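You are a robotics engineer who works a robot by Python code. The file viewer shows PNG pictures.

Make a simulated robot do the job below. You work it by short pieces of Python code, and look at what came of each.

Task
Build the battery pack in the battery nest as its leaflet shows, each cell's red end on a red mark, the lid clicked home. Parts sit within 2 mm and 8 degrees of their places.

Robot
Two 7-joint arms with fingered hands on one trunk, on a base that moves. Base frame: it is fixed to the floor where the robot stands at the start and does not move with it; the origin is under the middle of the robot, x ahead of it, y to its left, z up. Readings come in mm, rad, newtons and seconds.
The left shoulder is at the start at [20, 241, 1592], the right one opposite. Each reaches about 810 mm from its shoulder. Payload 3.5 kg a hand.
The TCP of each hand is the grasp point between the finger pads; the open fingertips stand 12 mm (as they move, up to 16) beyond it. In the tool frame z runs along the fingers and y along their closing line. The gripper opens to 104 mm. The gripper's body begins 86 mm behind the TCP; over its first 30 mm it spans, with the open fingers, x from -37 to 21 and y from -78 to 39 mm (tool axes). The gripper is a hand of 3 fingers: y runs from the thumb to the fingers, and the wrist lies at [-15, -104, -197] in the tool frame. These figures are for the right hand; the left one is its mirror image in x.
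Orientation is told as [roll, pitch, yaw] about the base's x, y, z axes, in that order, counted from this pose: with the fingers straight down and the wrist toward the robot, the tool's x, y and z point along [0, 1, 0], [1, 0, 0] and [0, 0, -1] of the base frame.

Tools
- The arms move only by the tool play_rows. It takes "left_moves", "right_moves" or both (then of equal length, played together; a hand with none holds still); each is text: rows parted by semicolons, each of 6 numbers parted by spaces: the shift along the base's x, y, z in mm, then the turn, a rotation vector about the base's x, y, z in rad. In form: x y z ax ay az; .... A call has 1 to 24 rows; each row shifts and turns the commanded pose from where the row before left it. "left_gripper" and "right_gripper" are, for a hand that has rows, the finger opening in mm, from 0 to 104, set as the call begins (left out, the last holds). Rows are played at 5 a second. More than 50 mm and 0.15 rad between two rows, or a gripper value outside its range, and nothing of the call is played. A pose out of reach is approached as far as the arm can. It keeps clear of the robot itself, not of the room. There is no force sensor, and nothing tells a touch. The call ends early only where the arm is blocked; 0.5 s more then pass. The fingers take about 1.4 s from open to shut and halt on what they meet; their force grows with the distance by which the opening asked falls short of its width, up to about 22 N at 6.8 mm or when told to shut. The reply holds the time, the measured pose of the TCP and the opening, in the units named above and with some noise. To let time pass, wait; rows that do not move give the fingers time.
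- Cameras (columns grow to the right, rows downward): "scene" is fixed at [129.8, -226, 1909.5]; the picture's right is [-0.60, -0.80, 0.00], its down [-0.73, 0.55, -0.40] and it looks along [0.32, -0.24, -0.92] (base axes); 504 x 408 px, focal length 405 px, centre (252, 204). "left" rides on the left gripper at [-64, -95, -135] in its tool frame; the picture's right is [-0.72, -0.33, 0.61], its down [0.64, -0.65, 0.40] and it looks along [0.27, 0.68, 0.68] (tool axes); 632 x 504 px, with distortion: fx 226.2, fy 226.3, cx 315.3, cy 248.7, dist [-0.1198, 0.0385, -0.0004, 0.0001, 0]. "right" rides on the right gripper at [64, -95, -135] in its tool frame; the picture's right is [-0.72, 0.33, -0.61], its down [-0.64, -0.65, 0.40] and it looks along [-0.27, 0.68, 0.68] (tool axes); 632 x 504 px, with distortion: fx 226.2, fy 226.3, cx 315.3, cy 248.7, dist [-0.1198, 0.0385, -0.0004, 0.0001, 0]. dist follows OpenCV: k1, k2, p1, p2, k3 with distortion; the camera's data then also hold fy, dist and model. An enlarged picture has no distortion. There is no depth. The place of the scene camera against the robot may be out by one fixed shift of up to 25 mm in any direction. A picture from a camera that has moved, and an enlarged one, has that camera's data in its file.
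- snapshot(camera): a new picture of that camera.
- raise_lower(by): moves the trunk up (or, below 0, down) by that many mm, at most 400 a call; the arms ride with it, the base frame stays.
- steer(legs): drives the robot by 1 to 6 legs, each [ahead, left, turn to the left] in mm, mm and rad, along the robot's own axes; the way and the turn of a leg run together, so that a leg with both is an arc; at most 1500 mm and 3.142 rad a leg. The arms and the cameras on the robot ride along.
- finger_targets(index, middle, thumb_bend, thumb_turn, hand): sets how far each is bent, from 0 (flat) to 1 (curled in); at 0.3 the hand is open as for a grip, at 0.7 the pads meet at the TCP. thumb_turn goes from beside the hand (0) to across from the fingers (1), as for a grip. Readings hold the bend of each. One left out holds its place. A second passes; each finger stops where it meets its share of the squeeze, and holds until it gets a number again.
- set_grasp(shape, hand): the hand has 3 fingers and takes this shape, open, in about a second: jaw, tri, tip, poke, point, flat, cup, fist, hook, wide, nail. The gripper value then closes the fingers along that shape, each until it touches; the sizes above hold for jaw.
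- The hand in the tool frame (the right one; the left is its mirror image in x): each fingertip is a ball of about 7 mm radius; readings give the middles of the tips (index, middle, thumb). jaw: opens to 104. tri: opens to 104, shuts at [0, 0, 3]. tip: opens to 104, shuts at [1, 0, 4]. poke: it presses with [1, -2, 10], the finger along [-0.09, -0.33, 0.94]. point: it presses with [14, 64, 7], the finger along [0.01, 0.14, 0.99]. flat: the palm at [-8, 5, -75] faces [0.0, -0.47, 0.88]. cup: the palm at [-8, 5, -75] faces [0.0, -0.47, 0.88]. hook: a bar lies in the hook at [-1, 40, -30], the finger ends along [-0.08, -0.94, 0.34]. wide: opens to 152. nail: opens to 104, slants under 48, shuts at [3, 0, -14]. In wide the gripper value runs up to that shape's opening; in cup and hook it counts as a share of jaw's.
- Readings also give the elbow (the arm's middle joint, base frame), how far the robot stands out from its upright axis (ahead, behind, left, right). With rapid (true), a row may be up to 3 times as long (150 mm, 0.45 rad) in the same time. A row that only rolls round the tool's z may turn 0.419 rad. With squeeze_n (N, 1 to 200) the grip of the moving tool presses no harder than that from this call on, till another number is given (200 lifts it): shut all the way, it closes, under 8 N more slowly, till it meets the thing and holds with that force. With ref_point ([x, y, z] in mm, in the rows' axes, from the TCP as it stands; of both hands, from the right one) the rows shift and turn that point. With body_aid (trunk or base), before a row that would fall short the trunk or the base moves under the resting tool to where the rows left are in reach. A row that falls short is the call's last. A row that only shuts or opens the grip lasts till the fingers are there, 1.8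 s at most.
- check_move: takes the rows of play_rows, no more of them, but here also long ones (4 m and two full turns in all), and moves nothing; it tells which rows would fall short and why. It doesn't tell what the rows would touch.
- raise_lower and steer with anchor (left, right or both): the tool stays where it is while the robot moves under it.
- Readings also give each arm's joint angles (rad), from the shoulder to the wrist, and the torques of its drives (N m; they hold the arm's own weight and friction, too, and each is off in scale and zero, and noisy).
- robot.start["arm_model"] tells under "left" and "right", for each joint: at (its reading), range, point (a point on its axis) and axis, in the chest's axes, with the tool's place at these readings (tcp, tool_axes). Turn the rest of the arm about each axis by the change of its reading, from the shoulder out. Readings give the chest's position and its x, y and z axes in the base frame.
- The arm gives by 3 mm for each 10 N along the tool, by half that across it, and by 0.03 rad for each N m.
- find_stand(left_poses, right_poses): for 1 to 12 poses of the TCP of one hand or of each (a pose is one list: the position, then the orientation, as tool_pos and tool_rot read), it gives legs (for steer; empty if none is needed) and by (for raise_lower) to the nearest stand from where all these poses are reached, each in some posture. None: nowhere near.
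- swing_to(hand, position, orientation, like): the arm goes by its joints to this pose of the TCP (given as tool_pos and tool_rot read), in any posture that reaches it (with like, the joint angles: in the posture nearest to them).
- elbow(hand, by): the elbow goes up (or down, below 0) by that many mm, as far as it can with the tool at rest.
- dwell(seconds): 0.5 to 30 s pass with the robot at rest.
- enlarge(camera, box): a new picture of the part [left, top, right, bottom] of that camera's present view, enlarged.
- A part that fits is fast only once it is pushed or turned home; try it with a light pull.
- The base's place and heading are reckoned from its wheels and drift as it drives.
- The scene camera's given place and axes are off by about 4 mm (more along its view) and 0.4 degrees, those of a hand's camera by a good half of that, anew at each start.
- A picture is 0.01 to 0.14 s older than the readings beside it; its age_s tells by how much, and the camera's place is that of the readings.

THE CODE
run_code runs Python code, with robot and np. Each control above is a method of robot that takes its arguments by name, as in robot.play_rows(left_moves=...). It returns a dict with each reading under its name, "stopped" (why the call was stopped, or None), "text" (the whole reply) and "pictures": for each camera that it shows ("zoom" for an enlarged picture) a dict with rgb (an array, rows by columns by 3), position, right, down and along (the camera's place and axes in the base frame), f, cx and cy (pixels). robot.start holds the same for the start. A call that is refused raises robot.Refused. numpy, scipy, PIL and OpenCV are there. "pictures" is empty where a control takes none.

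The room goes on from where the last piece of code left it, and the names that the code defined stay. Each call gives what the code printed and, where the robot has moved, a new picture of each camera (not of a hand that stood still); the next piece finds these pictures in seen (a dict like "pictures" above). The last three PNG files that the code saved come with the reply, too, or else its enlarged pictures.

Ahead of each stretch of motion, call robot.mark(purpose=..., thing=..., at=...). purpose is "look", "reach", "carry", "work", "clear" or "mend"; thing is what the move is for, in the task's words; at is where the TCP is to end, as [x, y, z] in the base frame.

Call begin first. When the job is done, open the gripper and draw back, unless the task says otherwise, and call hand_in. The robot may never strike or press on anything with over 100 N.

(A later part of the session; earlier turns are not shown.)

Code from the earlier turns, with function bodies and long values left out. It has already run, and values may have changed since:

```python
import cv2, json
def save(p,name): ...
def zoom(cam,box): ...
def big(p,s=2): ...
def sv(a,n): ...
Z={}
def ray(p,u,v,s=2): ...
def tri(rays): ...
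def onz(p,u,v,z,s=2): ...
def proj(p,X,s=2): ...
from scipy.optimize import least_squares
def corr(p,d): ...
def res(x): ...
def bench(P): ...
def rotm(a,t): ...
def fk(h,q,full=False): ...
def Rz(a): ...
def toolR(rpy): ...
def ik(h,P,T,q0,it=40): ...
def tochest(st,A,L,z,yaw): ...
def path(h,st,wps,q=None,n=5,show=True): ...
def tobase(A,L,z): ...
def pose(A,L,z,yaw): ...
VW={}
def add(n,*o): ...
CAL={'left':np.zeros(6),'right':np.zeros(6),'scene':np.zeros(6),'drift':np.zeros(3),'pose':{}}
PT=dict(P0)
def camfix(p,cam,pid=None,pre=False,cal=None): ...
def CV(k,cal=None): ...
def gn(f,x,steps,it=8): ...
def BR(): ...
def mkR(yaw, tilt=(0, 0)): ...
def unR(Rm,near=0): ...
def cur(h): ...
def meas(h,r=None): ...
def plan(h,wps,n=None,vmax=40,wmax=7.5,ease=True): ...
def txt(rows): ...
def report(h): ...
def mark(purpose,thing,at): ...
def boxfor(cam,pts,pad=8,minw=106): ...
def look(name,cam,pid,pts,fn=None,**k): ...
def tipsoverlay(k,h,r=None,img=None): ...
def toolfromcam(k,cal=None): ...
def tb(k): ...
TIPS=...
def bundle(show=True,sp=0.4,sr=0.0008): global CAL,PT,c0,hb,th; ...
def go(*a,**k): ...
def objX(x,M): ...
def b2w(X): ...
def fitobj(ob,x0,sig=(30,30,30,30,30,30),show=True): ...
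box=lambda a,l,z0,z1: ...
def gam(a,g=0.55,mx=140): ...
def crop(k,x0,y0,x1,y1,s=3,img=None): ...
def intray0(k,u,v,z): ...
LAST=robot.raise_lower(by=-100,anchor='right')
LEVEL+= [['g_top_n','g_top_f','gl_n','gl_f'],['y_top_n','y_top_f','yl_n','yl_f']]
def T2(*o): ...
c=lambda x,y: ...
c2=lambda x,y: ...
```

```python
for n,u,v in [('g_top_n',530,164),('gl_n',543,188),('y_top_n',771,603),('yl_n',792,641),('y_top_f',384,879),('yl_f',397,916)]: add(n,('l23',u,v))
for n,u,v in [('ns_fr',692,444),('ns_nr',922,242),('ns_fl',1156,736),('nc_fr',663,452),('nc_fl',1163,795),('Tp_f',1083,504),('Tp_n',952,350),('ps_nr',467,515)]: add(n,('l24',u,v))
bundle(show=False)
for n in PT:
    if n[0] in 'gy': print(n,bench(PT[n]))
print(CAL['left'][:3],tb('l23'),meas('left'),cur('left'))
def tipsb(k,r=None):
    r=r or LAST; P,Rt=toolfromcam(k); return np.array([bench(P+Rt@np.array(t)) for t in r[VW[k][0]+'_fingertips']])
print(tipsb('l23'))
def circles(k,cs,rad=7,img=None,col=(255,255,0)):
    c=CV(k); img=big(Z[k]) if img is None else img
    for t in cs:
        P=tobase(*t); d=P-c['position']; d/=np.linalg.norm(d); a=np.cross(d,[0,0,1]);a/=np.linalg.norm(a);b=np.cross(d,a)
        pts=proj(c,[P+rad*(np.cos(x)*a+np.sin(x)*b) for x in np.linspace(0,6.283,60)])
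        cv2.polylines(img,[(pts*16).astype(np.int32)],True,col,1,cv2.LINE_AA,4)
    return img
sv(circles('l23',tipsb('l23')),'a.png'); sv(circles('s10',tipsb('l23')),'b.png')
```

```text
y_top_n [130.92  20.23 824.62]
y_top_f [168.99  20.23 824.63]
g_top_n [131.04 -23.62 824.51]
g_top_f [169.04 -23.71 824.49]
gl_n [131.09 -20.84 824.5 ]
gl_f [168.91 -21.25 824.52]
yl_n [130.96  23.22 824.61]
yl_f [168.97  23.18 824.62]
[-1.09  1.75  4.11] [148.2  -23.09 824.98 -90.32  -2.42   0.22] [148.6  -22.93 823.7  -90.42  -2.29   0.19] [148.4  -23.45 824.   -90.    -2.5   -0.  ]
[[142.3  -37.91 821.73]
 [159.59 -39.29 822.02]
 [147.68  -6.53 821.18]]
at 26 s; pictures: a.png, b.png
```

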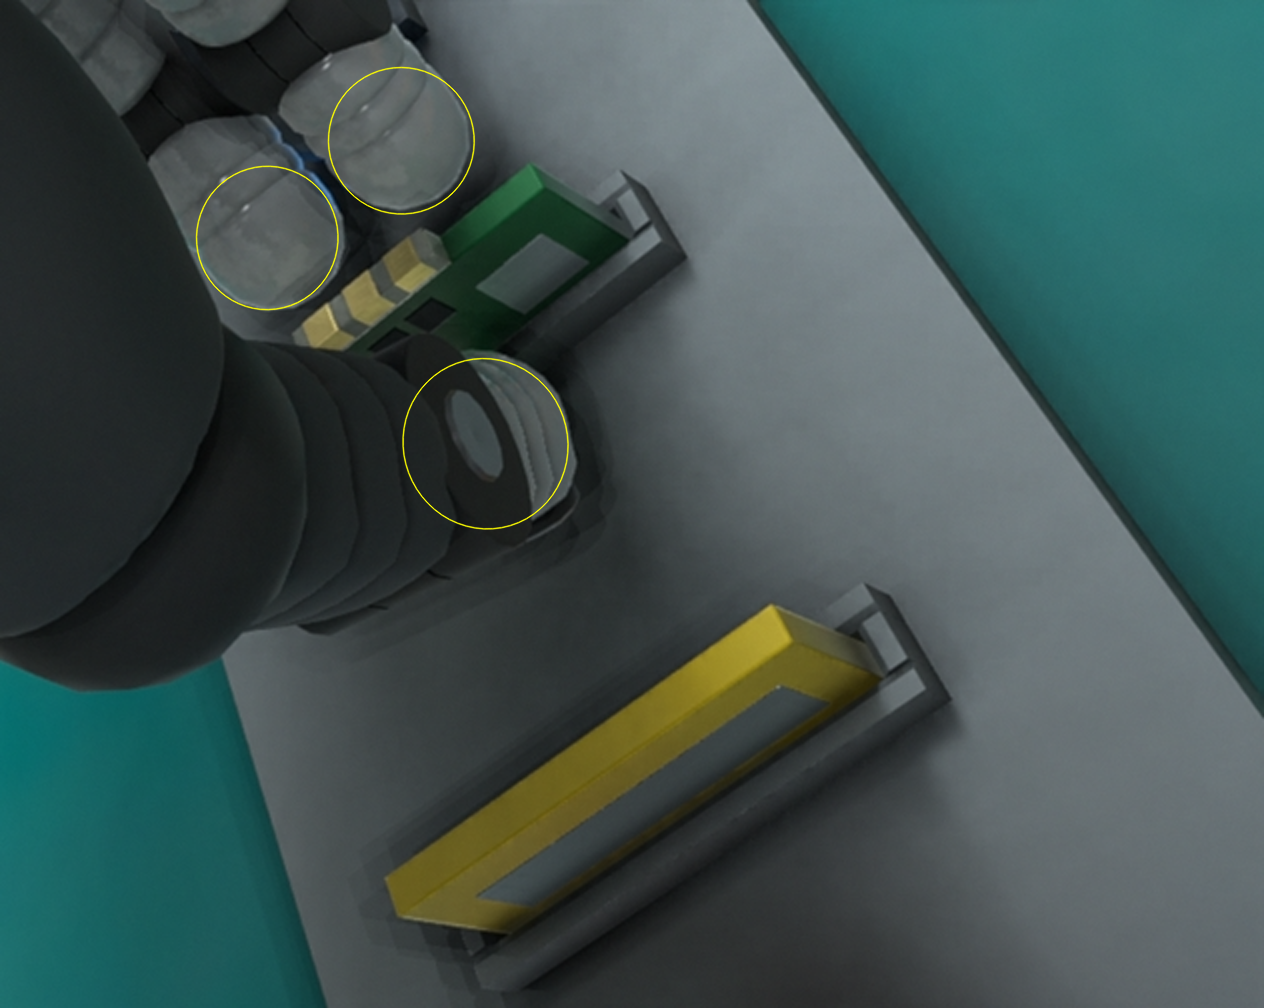

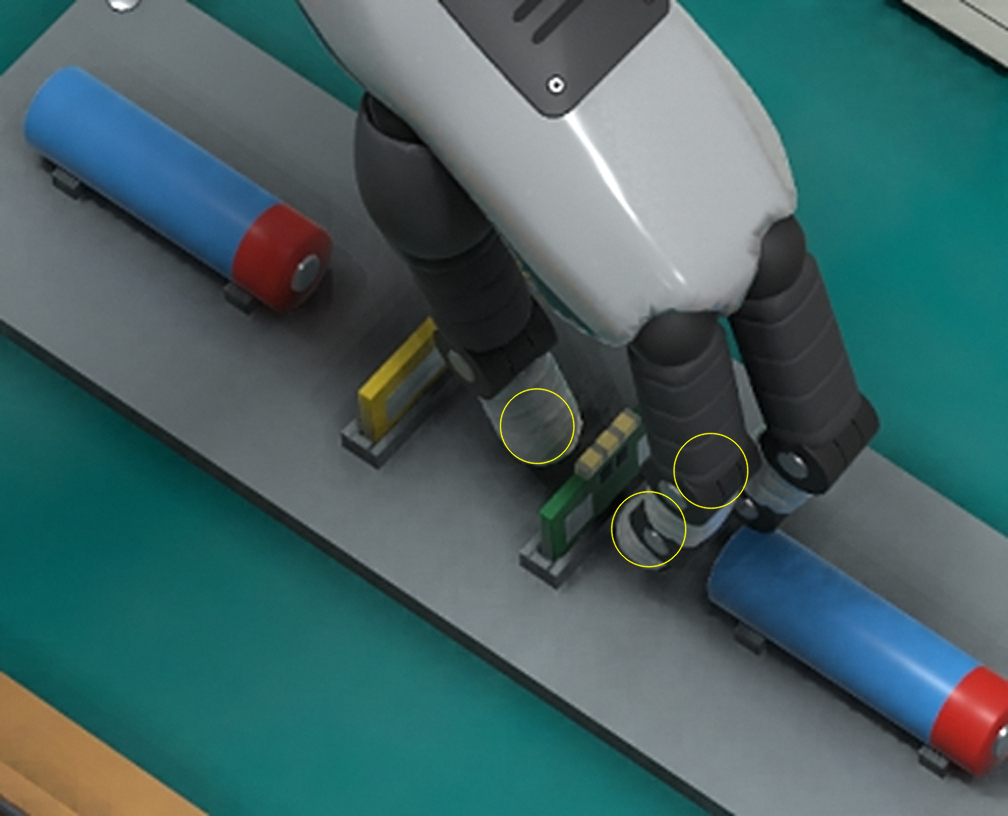

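```python
ft=LAST['left_fingertips']
TIPS+=[('l23',ft[0],'l23',395,135,5),('l23',ft[1],'l23',270,237,5),('l23',ft[2],'s10',542,428,3),('l23',ft[0],'s10',653,533,4)]
go(left=[cur('left')+[0,0,-1.0,0,0,0]],lg=0,sq=6)
print(LAST['left_fingertips'])
look('l25','left','L13',[(125,-45,807),(172,-30,807),(125,25,807),(172,25,824)],'a.png',pad=4)
look('s11','scene','S',[(150,-22,815),(150,-22,850),(150,22,815)],'b.png',pad=8)
```

```text
left cmd [148.4  -23.45 823.   -90.    -2.5   -0.  ] meas-cmd [ 0.27  1.75  0.1  -0.42  0.32  0.19] gap 0.0 q [0.785, 0.431, -0.766, 0.942, 1.457, -1.175, -1.389]
t 26.5 chest [470.8, -184.0, 1291.6]
[[-5.3, 6.5, 4.8], [11.3, 8.9, 5.6], [-0.2, -8.2, 2.5]]
at 27 s; pictures: scene, left, a.png, b.png
```

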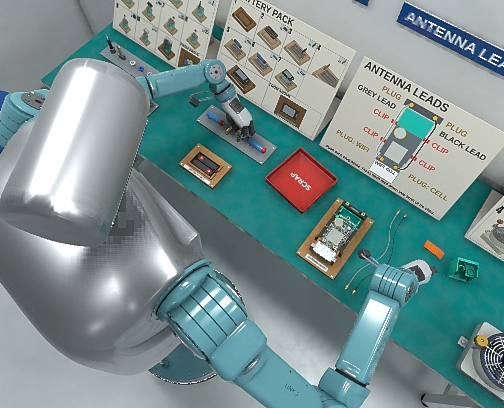

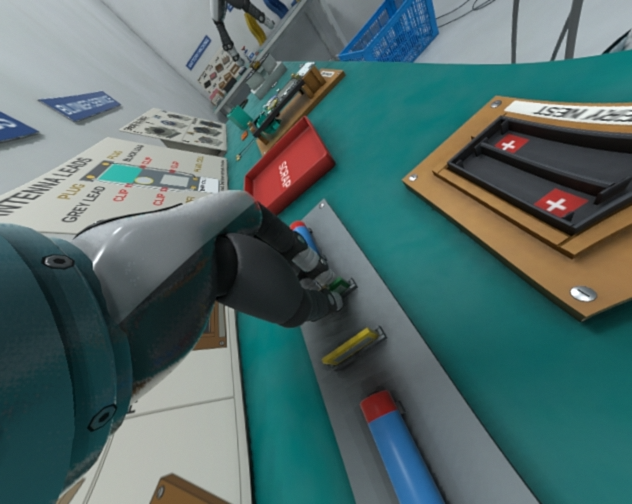

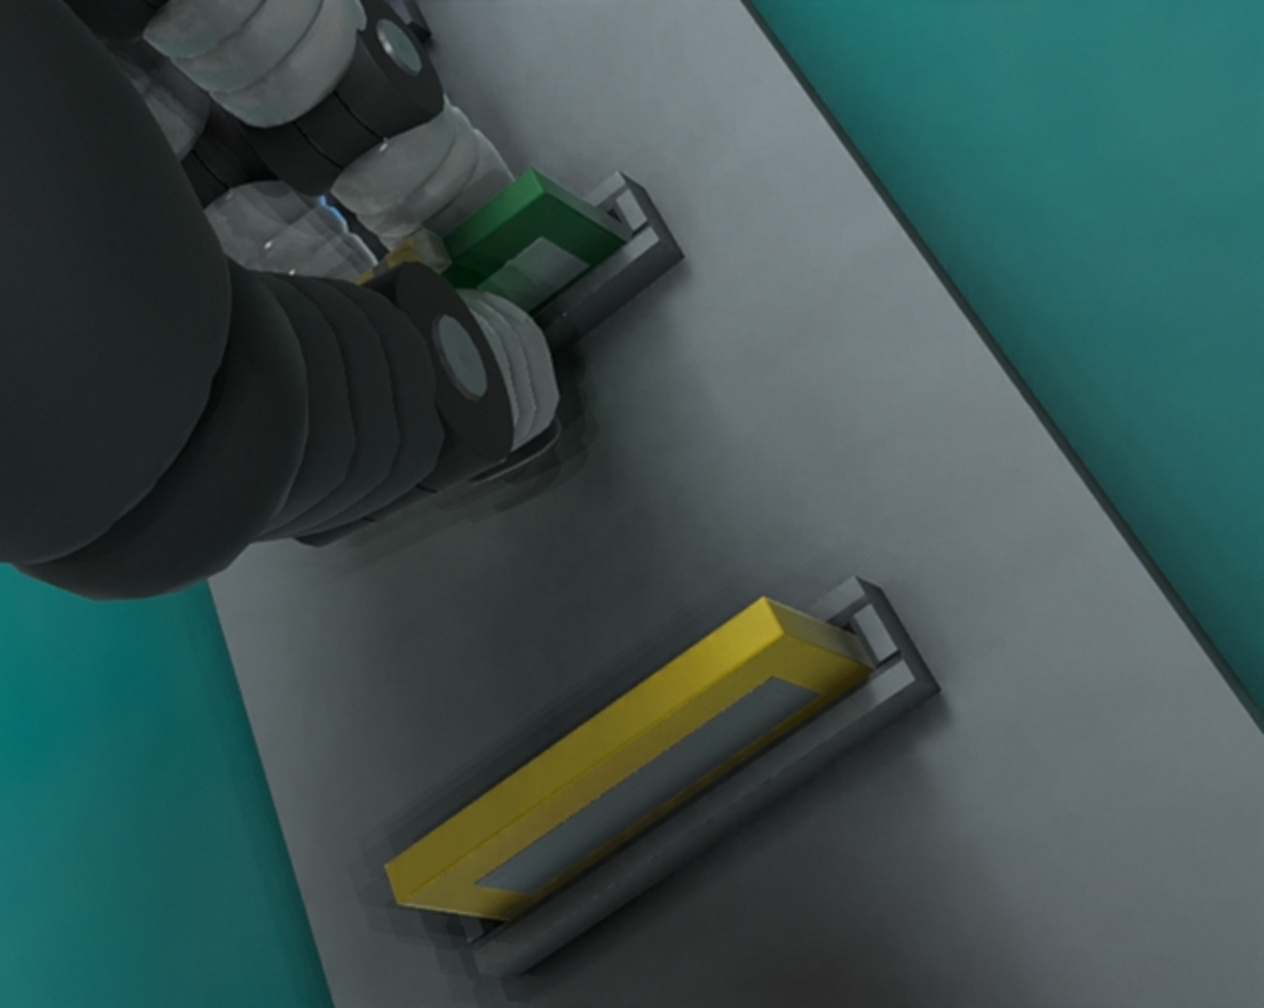

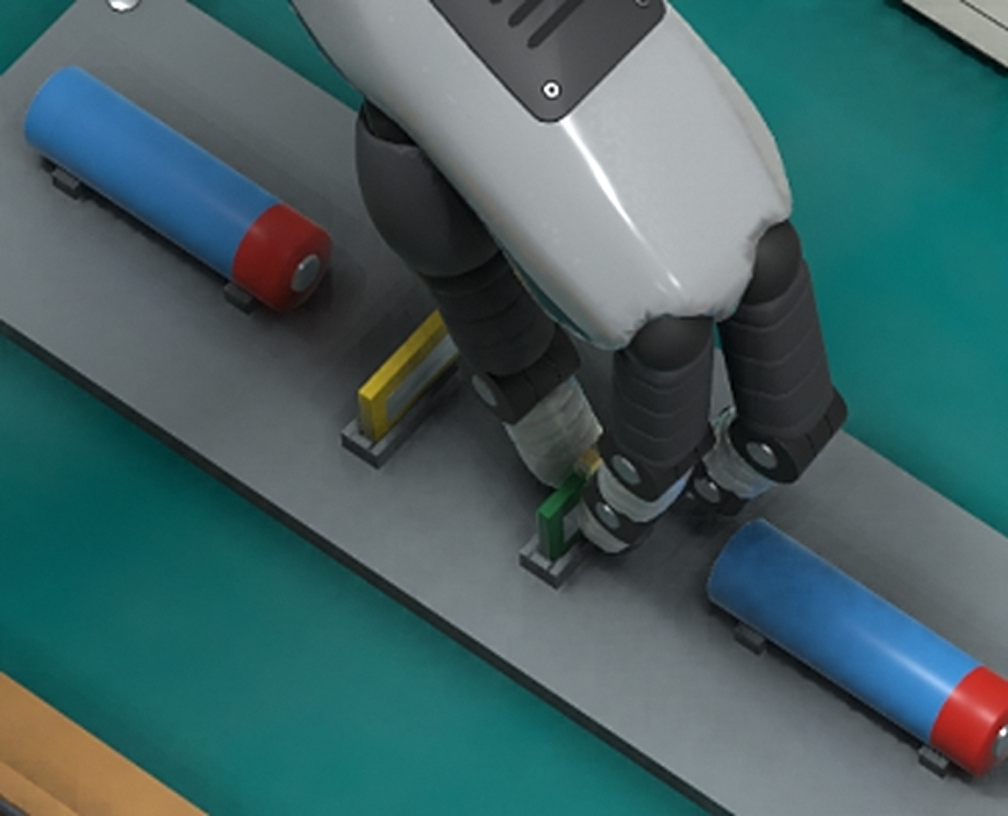

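```python
mark('carry','green board',(-2,-37,834))
go(left=[cur('left')+[0,0,22,0,0,0]],vmax=7)
print(LAST['left_fingertips'])
look('l26','left','L14',[(125,-45,830),(172,-30,830),(125,0,807),(160,-10,845),(125,-25,807)],'a.png',pad=4)
look('s12','scene','S',[(150,-22,815),(150,-22,860)],'b.png',pad=8)
```

```text
left cmd [148.4  -23.45 845.   -90.    -2.5   -0.  ] meas-cmd [ 0.04  2.35  1.6  -0.31  0.32  0.18] gap 0.0 q [0.789, 0.469, -0.763, 1.042, 1.45, -1.203, -1.312]
t 27.7 chest [470.8, -184.0, 1291.6]
[[-5.3, 3.3, 3.4], [10.6, 5.8, 4.0], [-0.1, -9.7, 3.0]]
at 28 s; pictures: scene, left, a.png, b.png
```

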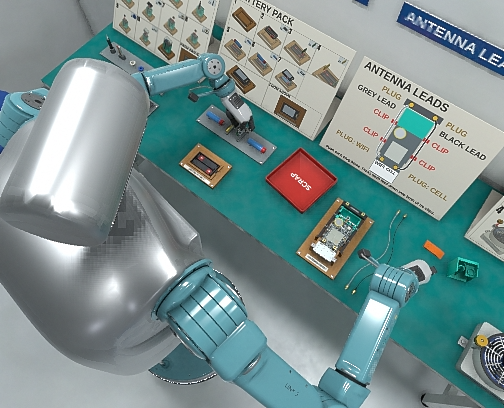

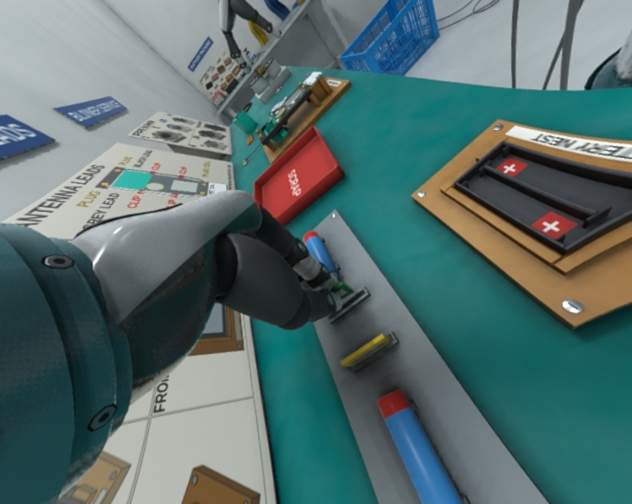

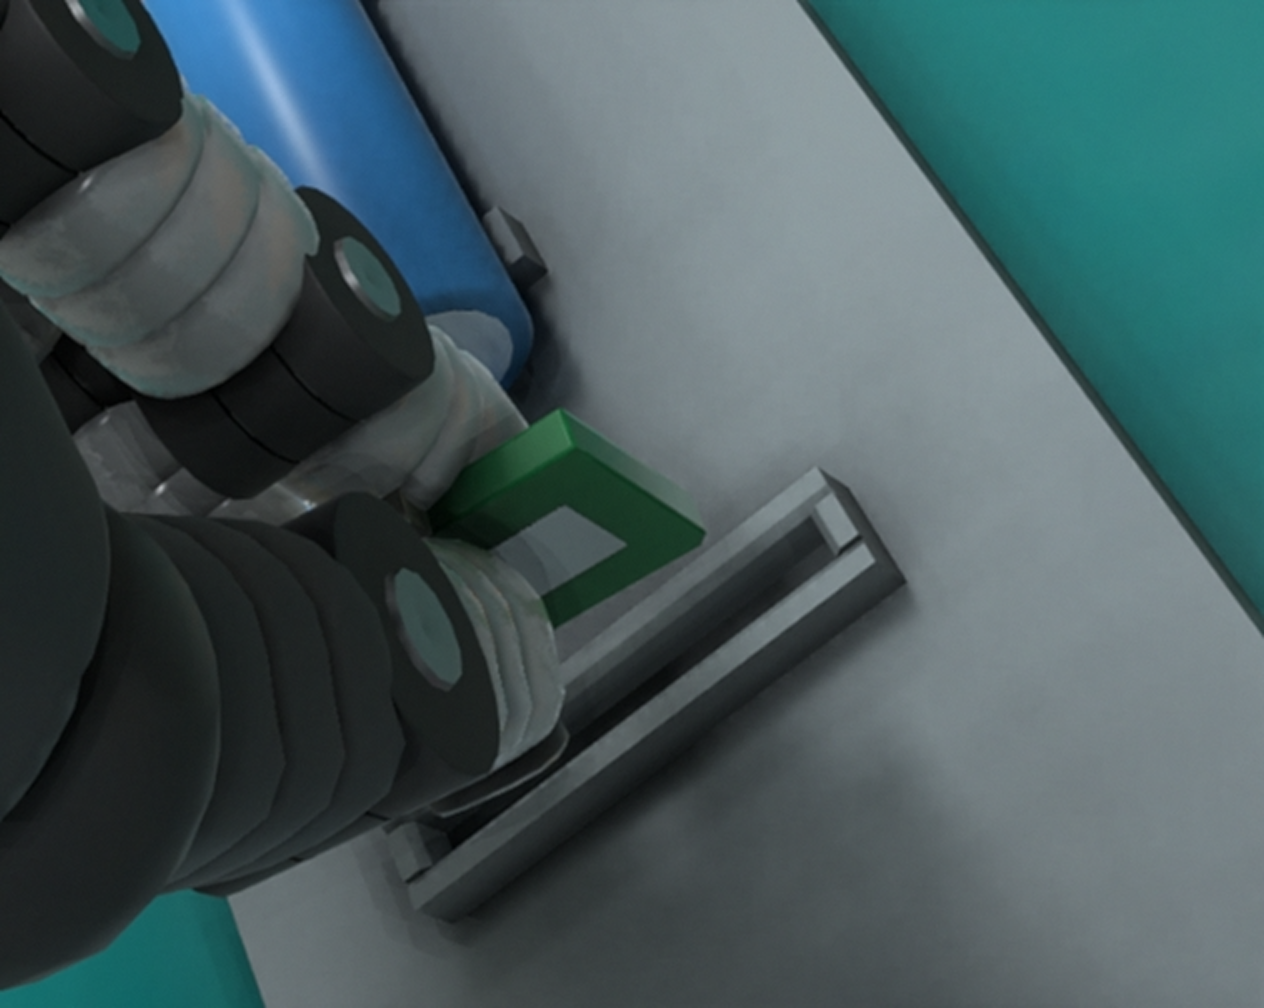

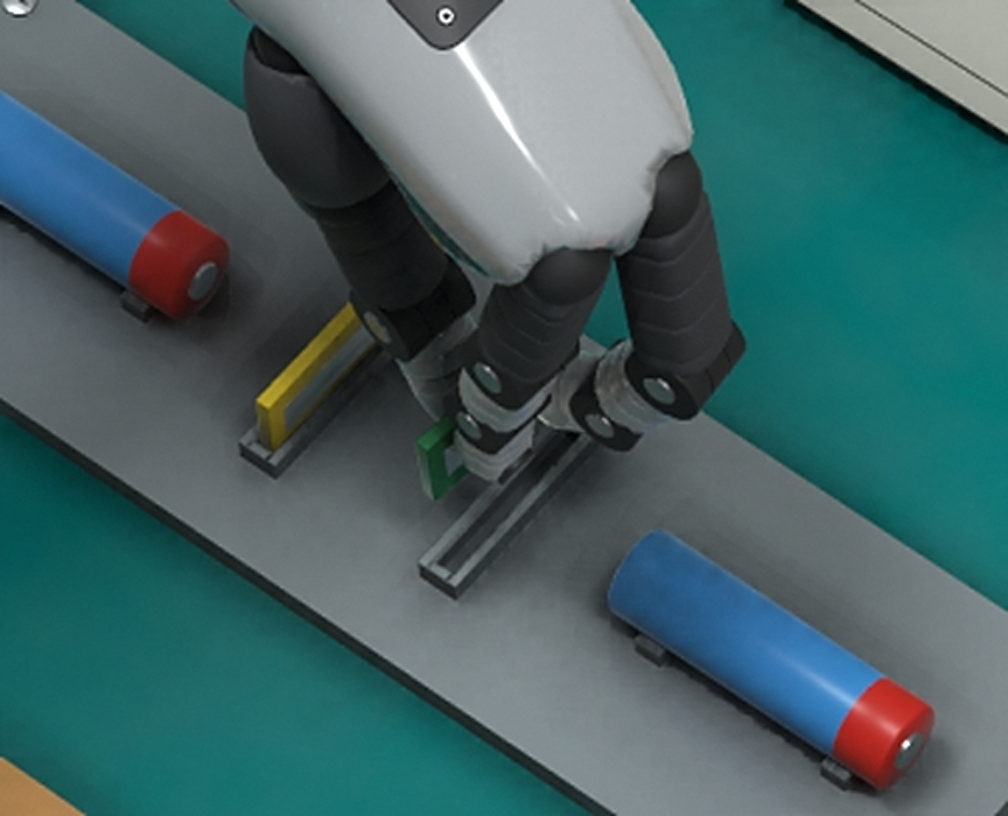

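```python
bundle(show=False)
print(CAL['left'][:3])
def onplaneL(k,u,v,Lv):
    o,d=ray(CV(k),u,v); a=bench(o); b=bench(o+d); return a+(b-a)*(Lv-a[1])/(b[1]-a[1])
for n in PT:
    if n[0] in 'gy': print(n,bench(PT[n]))
Lf=bench(PT['gl_n'])[1]
for uv in [(541,233),(588,263),(523,314),(476,287),(543,188),(630,238),(451,262)]: print(onplaneL('l23',*uv,Lf))
for uv in [(781,686),(827,704),(477,897),(527,906),(792,641),(882,680)]: print('y',onplaneL('l23',*uv,bench(PT['yl_n'])[1]))
print(bench(PT['ps_nr']))
sv(gam(crop('l26',400,370,740,660),0.8,160),'a.png'); sv(gam(crop('s12',380,370,580,540,5),0.8,160),'b.png')
```

```text
[-1.04  1.75  3.77]
y_top_n [130.93  20.25 824.84]
y_top_f [168.99  20.25 824.84]
g_top_n [131.06 -23.61 824.71]
g_top_f [169.06 -23.69 824.69]
gl_n [131.1  -20.83 824.7 ]
gl_f [168.92 -21.24 824.72]
yl_n [130.97  23.23 824.82]
yl_f [168.96  23.2  824.84]
[134.93 -20.83 819.71]
[135.1  -20.83 811.54]
[143.07 -20.83 811.65]
[142.92 -20.83 819.55]
[131.1  -20.83 824.64]
[130.72 -20.83 810.49]
[141.89 -20.83 824.77]
y [135.11  23.23 819.38]
y [135.22  23.23 811.7 ]
y [165.03  23.23 819.42]
y [165.1   23.23 812.35]
y [130.94  23.23 824.73]
y [131.19  23.23 809.48]
[ 116.78 -128.16  807.4 ]
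at 28 s; pictures: a.png, b.png
```

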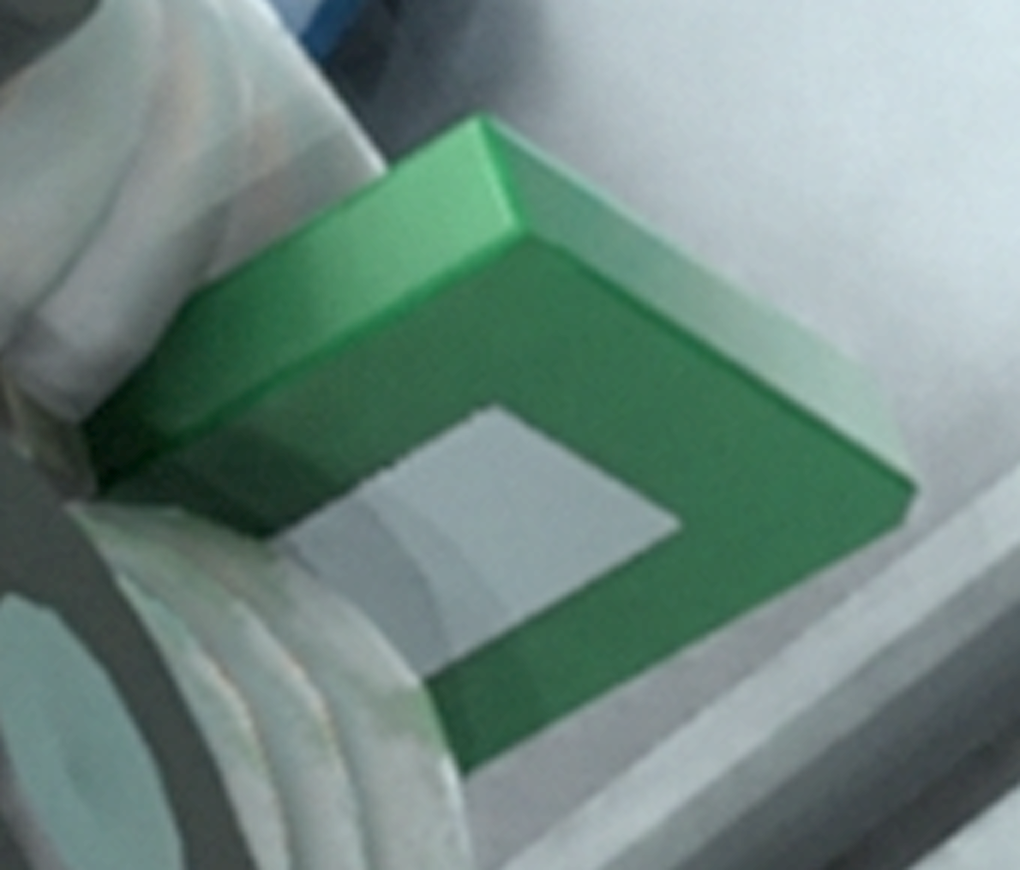

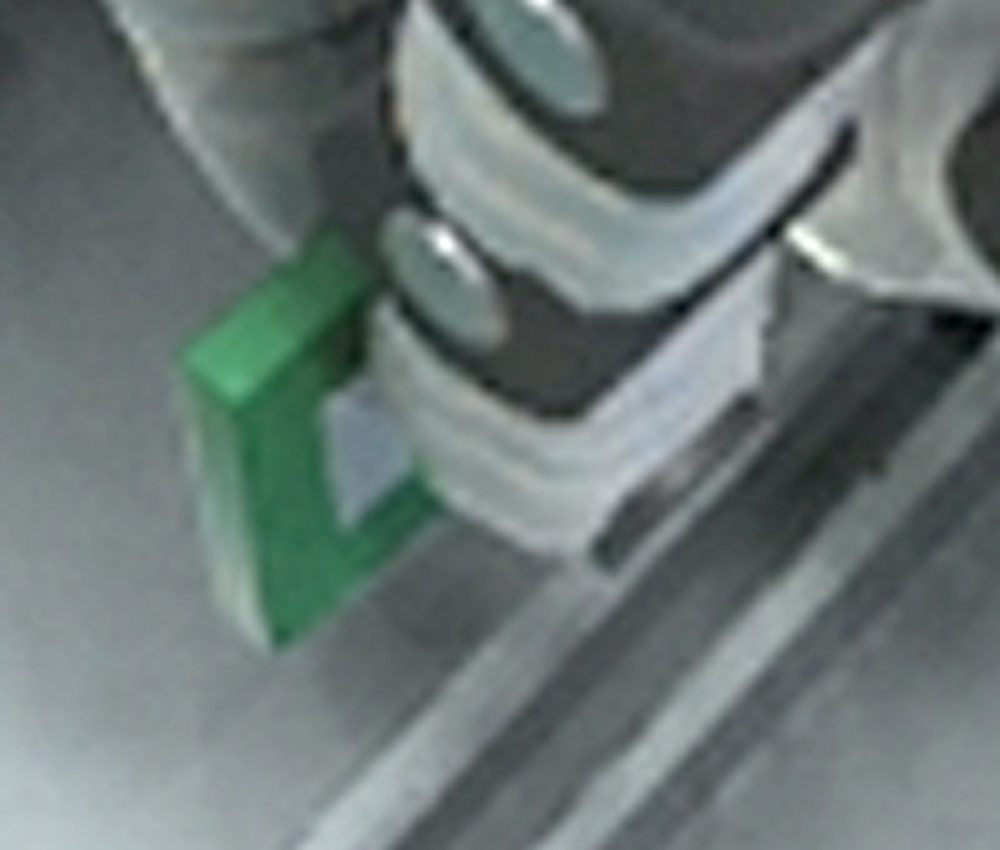

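```python
def fit2(pts,lines,x0,sig=(30,30,30,30,30,30),show=True,s=1.5):
    x0=np.array(x0,float); C={o[0]:CV(o[0]) for o in pts+lines}
    def f(x):
        r=[(proj(C[k],b2w(objX(x,m)))[0]-[u,v])/s for k,m,u,v in pts]
        for k,m1,m2,u,v in lines:
            a,b=proj(C[k],b2w(objX(x,[m1,m2]))); d=(b-a)/np.linalg.norm(b-a); r.append([(d[0]*(v-a[1])-d[1]*(u-a[0]))/s])
        return np.concatenate(r+[(x-x0)/np.array(sig)])
    o=least_squares(f,x0); sd=np.sqrt(np.diag(np.linalg.inv(o.jac.T@o.jac)))
    if show: print('pose',o.x,'sd',sd,'\n res',(o.fun[:-6]*s).round(1).tolist())
    return o.x
def wire(k,x,segs,img=None,col=(255,255,0)):
    img=big(Z[k]) if img is None else img; c=CV(k)
    for a,b in segs:
        p=(proj(c,b2w(objX(x,[a,b])))*16).astype(np.int64)
        cv2.line(img,tuple(map(int,p[0])),tuple(map(int,p[1])),col,1,cv2.LINE_AA,4)
    return img
def boxsegs(a,l,z0,z1):
    B=box(a,l,z0,z1); return [(B[i],B[(i+1)%4]) for i in range(4)]+[(B[4+i],B[4+(i+1)%4]) for i in range(4)]+[(B[i],B[i+4]) for i in range(4)]
c=lambda x,y:(400+x/3,370+y/3); cs=lambda x,y:(380+x/5,370+y/5)
hp=[('l26',(-19,-1.45,0),*c(481,112)),('l26',(-19,1.45,0),*c(528,228)),('l26',(-15,1.5,-5),*c(497,403)),('l26',(-15,1.5,-13.1),*c(686,525))]
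hl=[('l26',(-19,1.45,0),(19,1.45,0),*c(105,492)),('l26',(-19,-1.45,0),(19,-1.45,0),*c(195,297)),('l26',(-19,1.45,0),(-19,1.45,-17),*c(918,488)),('l26',(-19,1.5,-13.1),(19,1.5,-13.1),*c(428,678)),('l26',(-19,1.5,-5),(19,1.5,-5),*c(272,539))]
sp_=[('s12',(-19,1.45,0),*cs(180,360)),('s12',(-19,-1.45,0),*cs(235,408)),('s12',(-15,-1.5,-5),*cs(322,405)),('s12',(-15,-1.5,-13.1),*cs(345,535))]
sl=[('s12',(-19,1.45,0),(19,1.45,0),*cs(330,228)),('s12',(-19,-1.45,0),(-19,-1.45,-17),*cs(277,640))]
x1=fit2(hp,hl,[150,-20,847,0,0,0],sig=(1,2,1,30,30,30))
x=fit2(hp+sp_,hl+sl,[150,-20,847,0,0,0])
print(tb('l26'),cur('left'))
sv(wire('l26',x,boxsegs(19,1.45,-17.3,0)),'a.png')
```

```text
pose [149.2  -20.41 846.81  -6.37  -0.81  -2.29] sd [0.29 0.61 0.84 0.64 0.51 0.42] 
 res [0.8, 0.7, -0.3, -0.5, -0.5, 0.2, -0.4, -0.4, -0.5, -0.2, 0.3, 0.3, 0.7]
pose [149.01 -19.41 847.92  -5.18  -1.82  -2.76] sd [0.07 0.18 0.16 0.57 0.41 0.37] 
 res [-1.5, 0.8, -1.3, -0.5, -2.5, 0.9, -3.6, -0.7, -3.3, 4.8, -3.0, 4.0, -2.7, 5.5, -3.2, 3.2, 1.2, 0.0, -0.4, -0.2, 1.4, -0.0, -3.9]
[146.23 -22.5  846.71 -90.25  -2.36   0.12] [148.57 -23.55 845.   -90.02  -2.5    0.  ]
at 28 s; pictures: a.png
```

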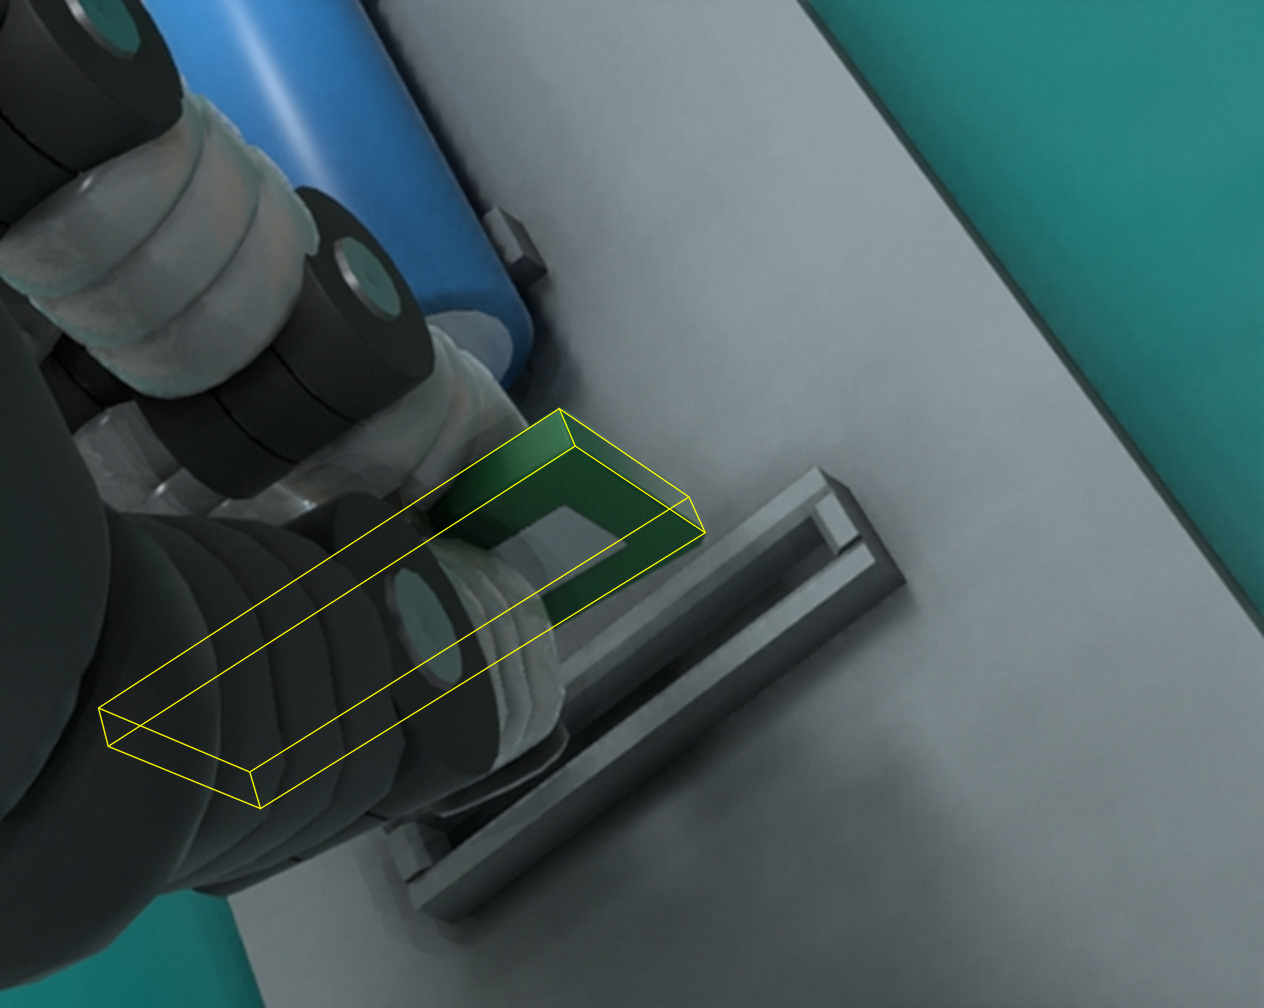

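```python
go(left=[(110,-28,853,-88.5,-2.3,0.5),(20,-38,853,-84.5,-1.7,2.1),(-3.2,-39,845,-84,-1.6,2.3)],vmax=28)
print(LAST['left_fingertips'])
look('l27','left','L15',[(-25,-45,823),(25,-45,823),(-25,-30,815),(0,-36,846),(-20,-20,815)],'a.png',pad=4)
look('l28','left','L15',[bench(PT[n]) for n in LEVEL[1]],'b.png',pad=4)
look('s13','scene','S',[(-47,-68,813),(47,-68,813),(-30,0,813),(0,-20,850)],'c.png',pad=4)
```

```text
left cmd [ -3.2 -39.  845.  -84.   -1.6   2.3] meas-cmd [-0.99  0.97  1.   -0.28 -0.11 -0.17] gap 0.0 q [0.386, 0.742, -0.773, 1.822, 1.215, -1.021, -0.749]
t 29.6 chest [470.8, -184.0, 1291.6]
[[-5.3, 3.3, 3.4], [10.6, 5.8, 4.0], [-0.1, -9.7, 3.0]]
at 30 s; pictures: scene, left, a.png, b.png, c.png
```

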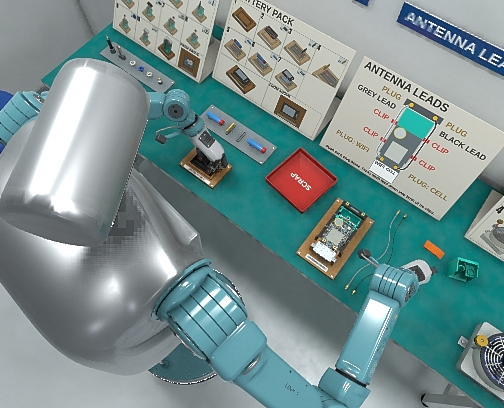

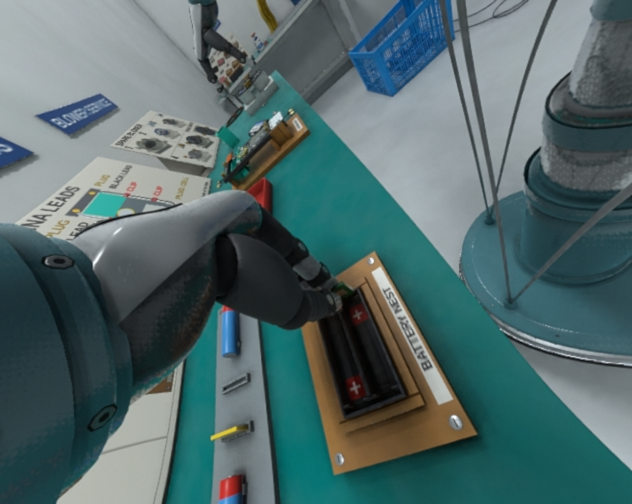

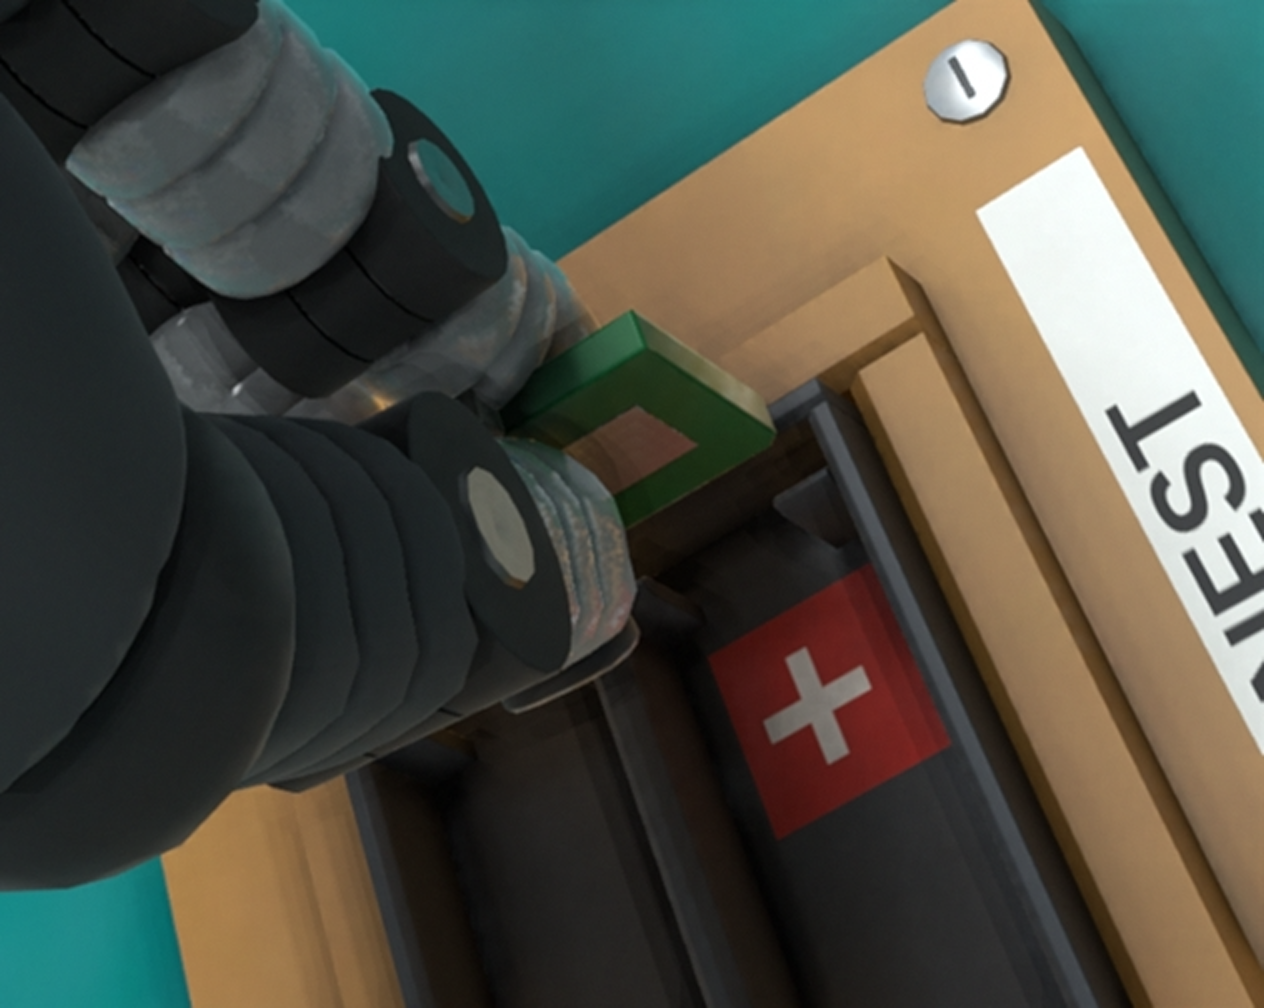

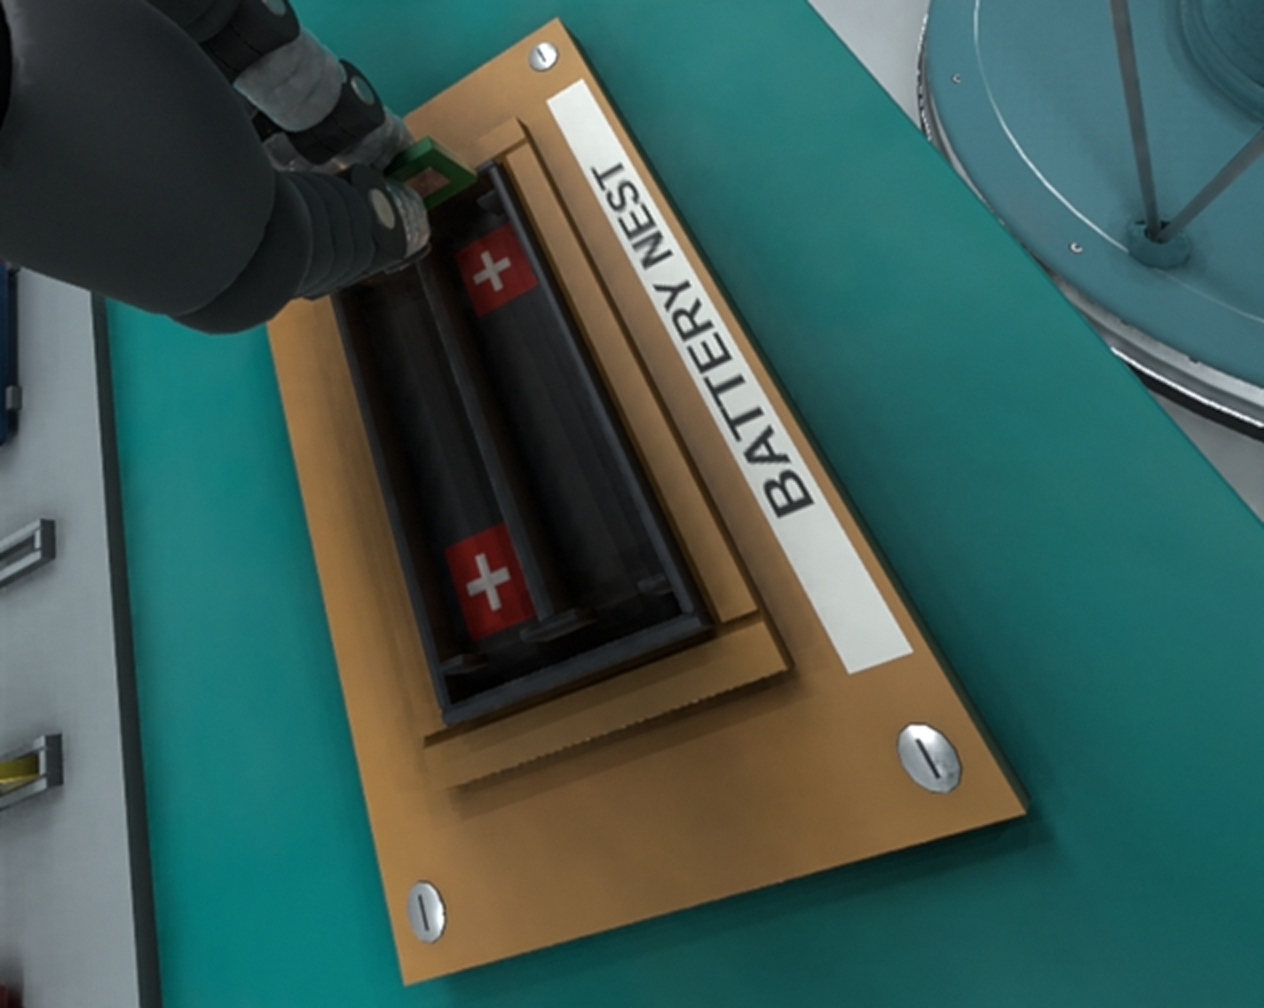

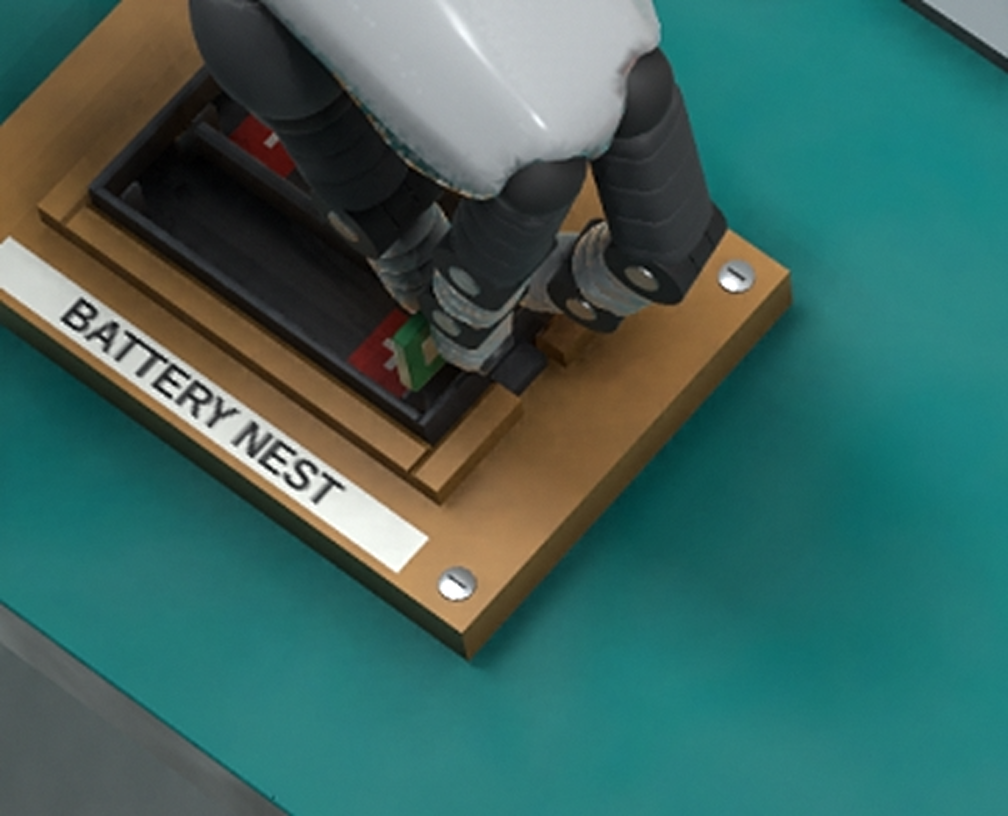

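```python
for n,u,v in [('ns_nr',543,56),('ns_nl',930,758),('ns_fl',426,911),('nc_nr',557,16),('nc_nl',1025,812),('nc_fl',403,987),('Tp_f',488,582),('Tp_n',491,271),('w_nl',789,668)]: add(n,('l28',u,v))
for n,u,v in [('ns_nr',966,81),('Tp_n',817,706),('w_nr',887,256),('T_nr',815,379)]: add(n,('l27',u,v))
for n,u,v in [('ns_nr',457,583),('ns_fr',736,276),('nc_nr',463,629),('nc_fr',791,270),('w_nr',438,491)]: add(n,('s13',u,v))
bundle(show=False,sp=0.7,sr=0.001)
print(CAL['left'][:3],tb('l27'),cur('left'))
for n in ['T_nr','T_fr','Tp_n','nc_nr']: print(n,bench(PT[n]))
sv(gam(crop('l27',480,270,880,600),0.8,180),'a.png'); sv(gam(crop('s13',350,280,550,450,5),0.8,160),'b.png')
```

```text
[-0.93  1.52  3.57] [ -3.94 -38.62 846.26 -84.29  -1.79   2.13] [ -3.1  -38.87 845.   -84.05  -1.6    2.3 ]
T_nr [-22.76 -39.65 823.85]
T_fr [ 21.91 -39.58 823.83]
Tp_n [-10.73 -23.   815.78]
nc_nr [-46.87 -67.86 813.37]
at 30 s; pictures: a.png, b.png
```

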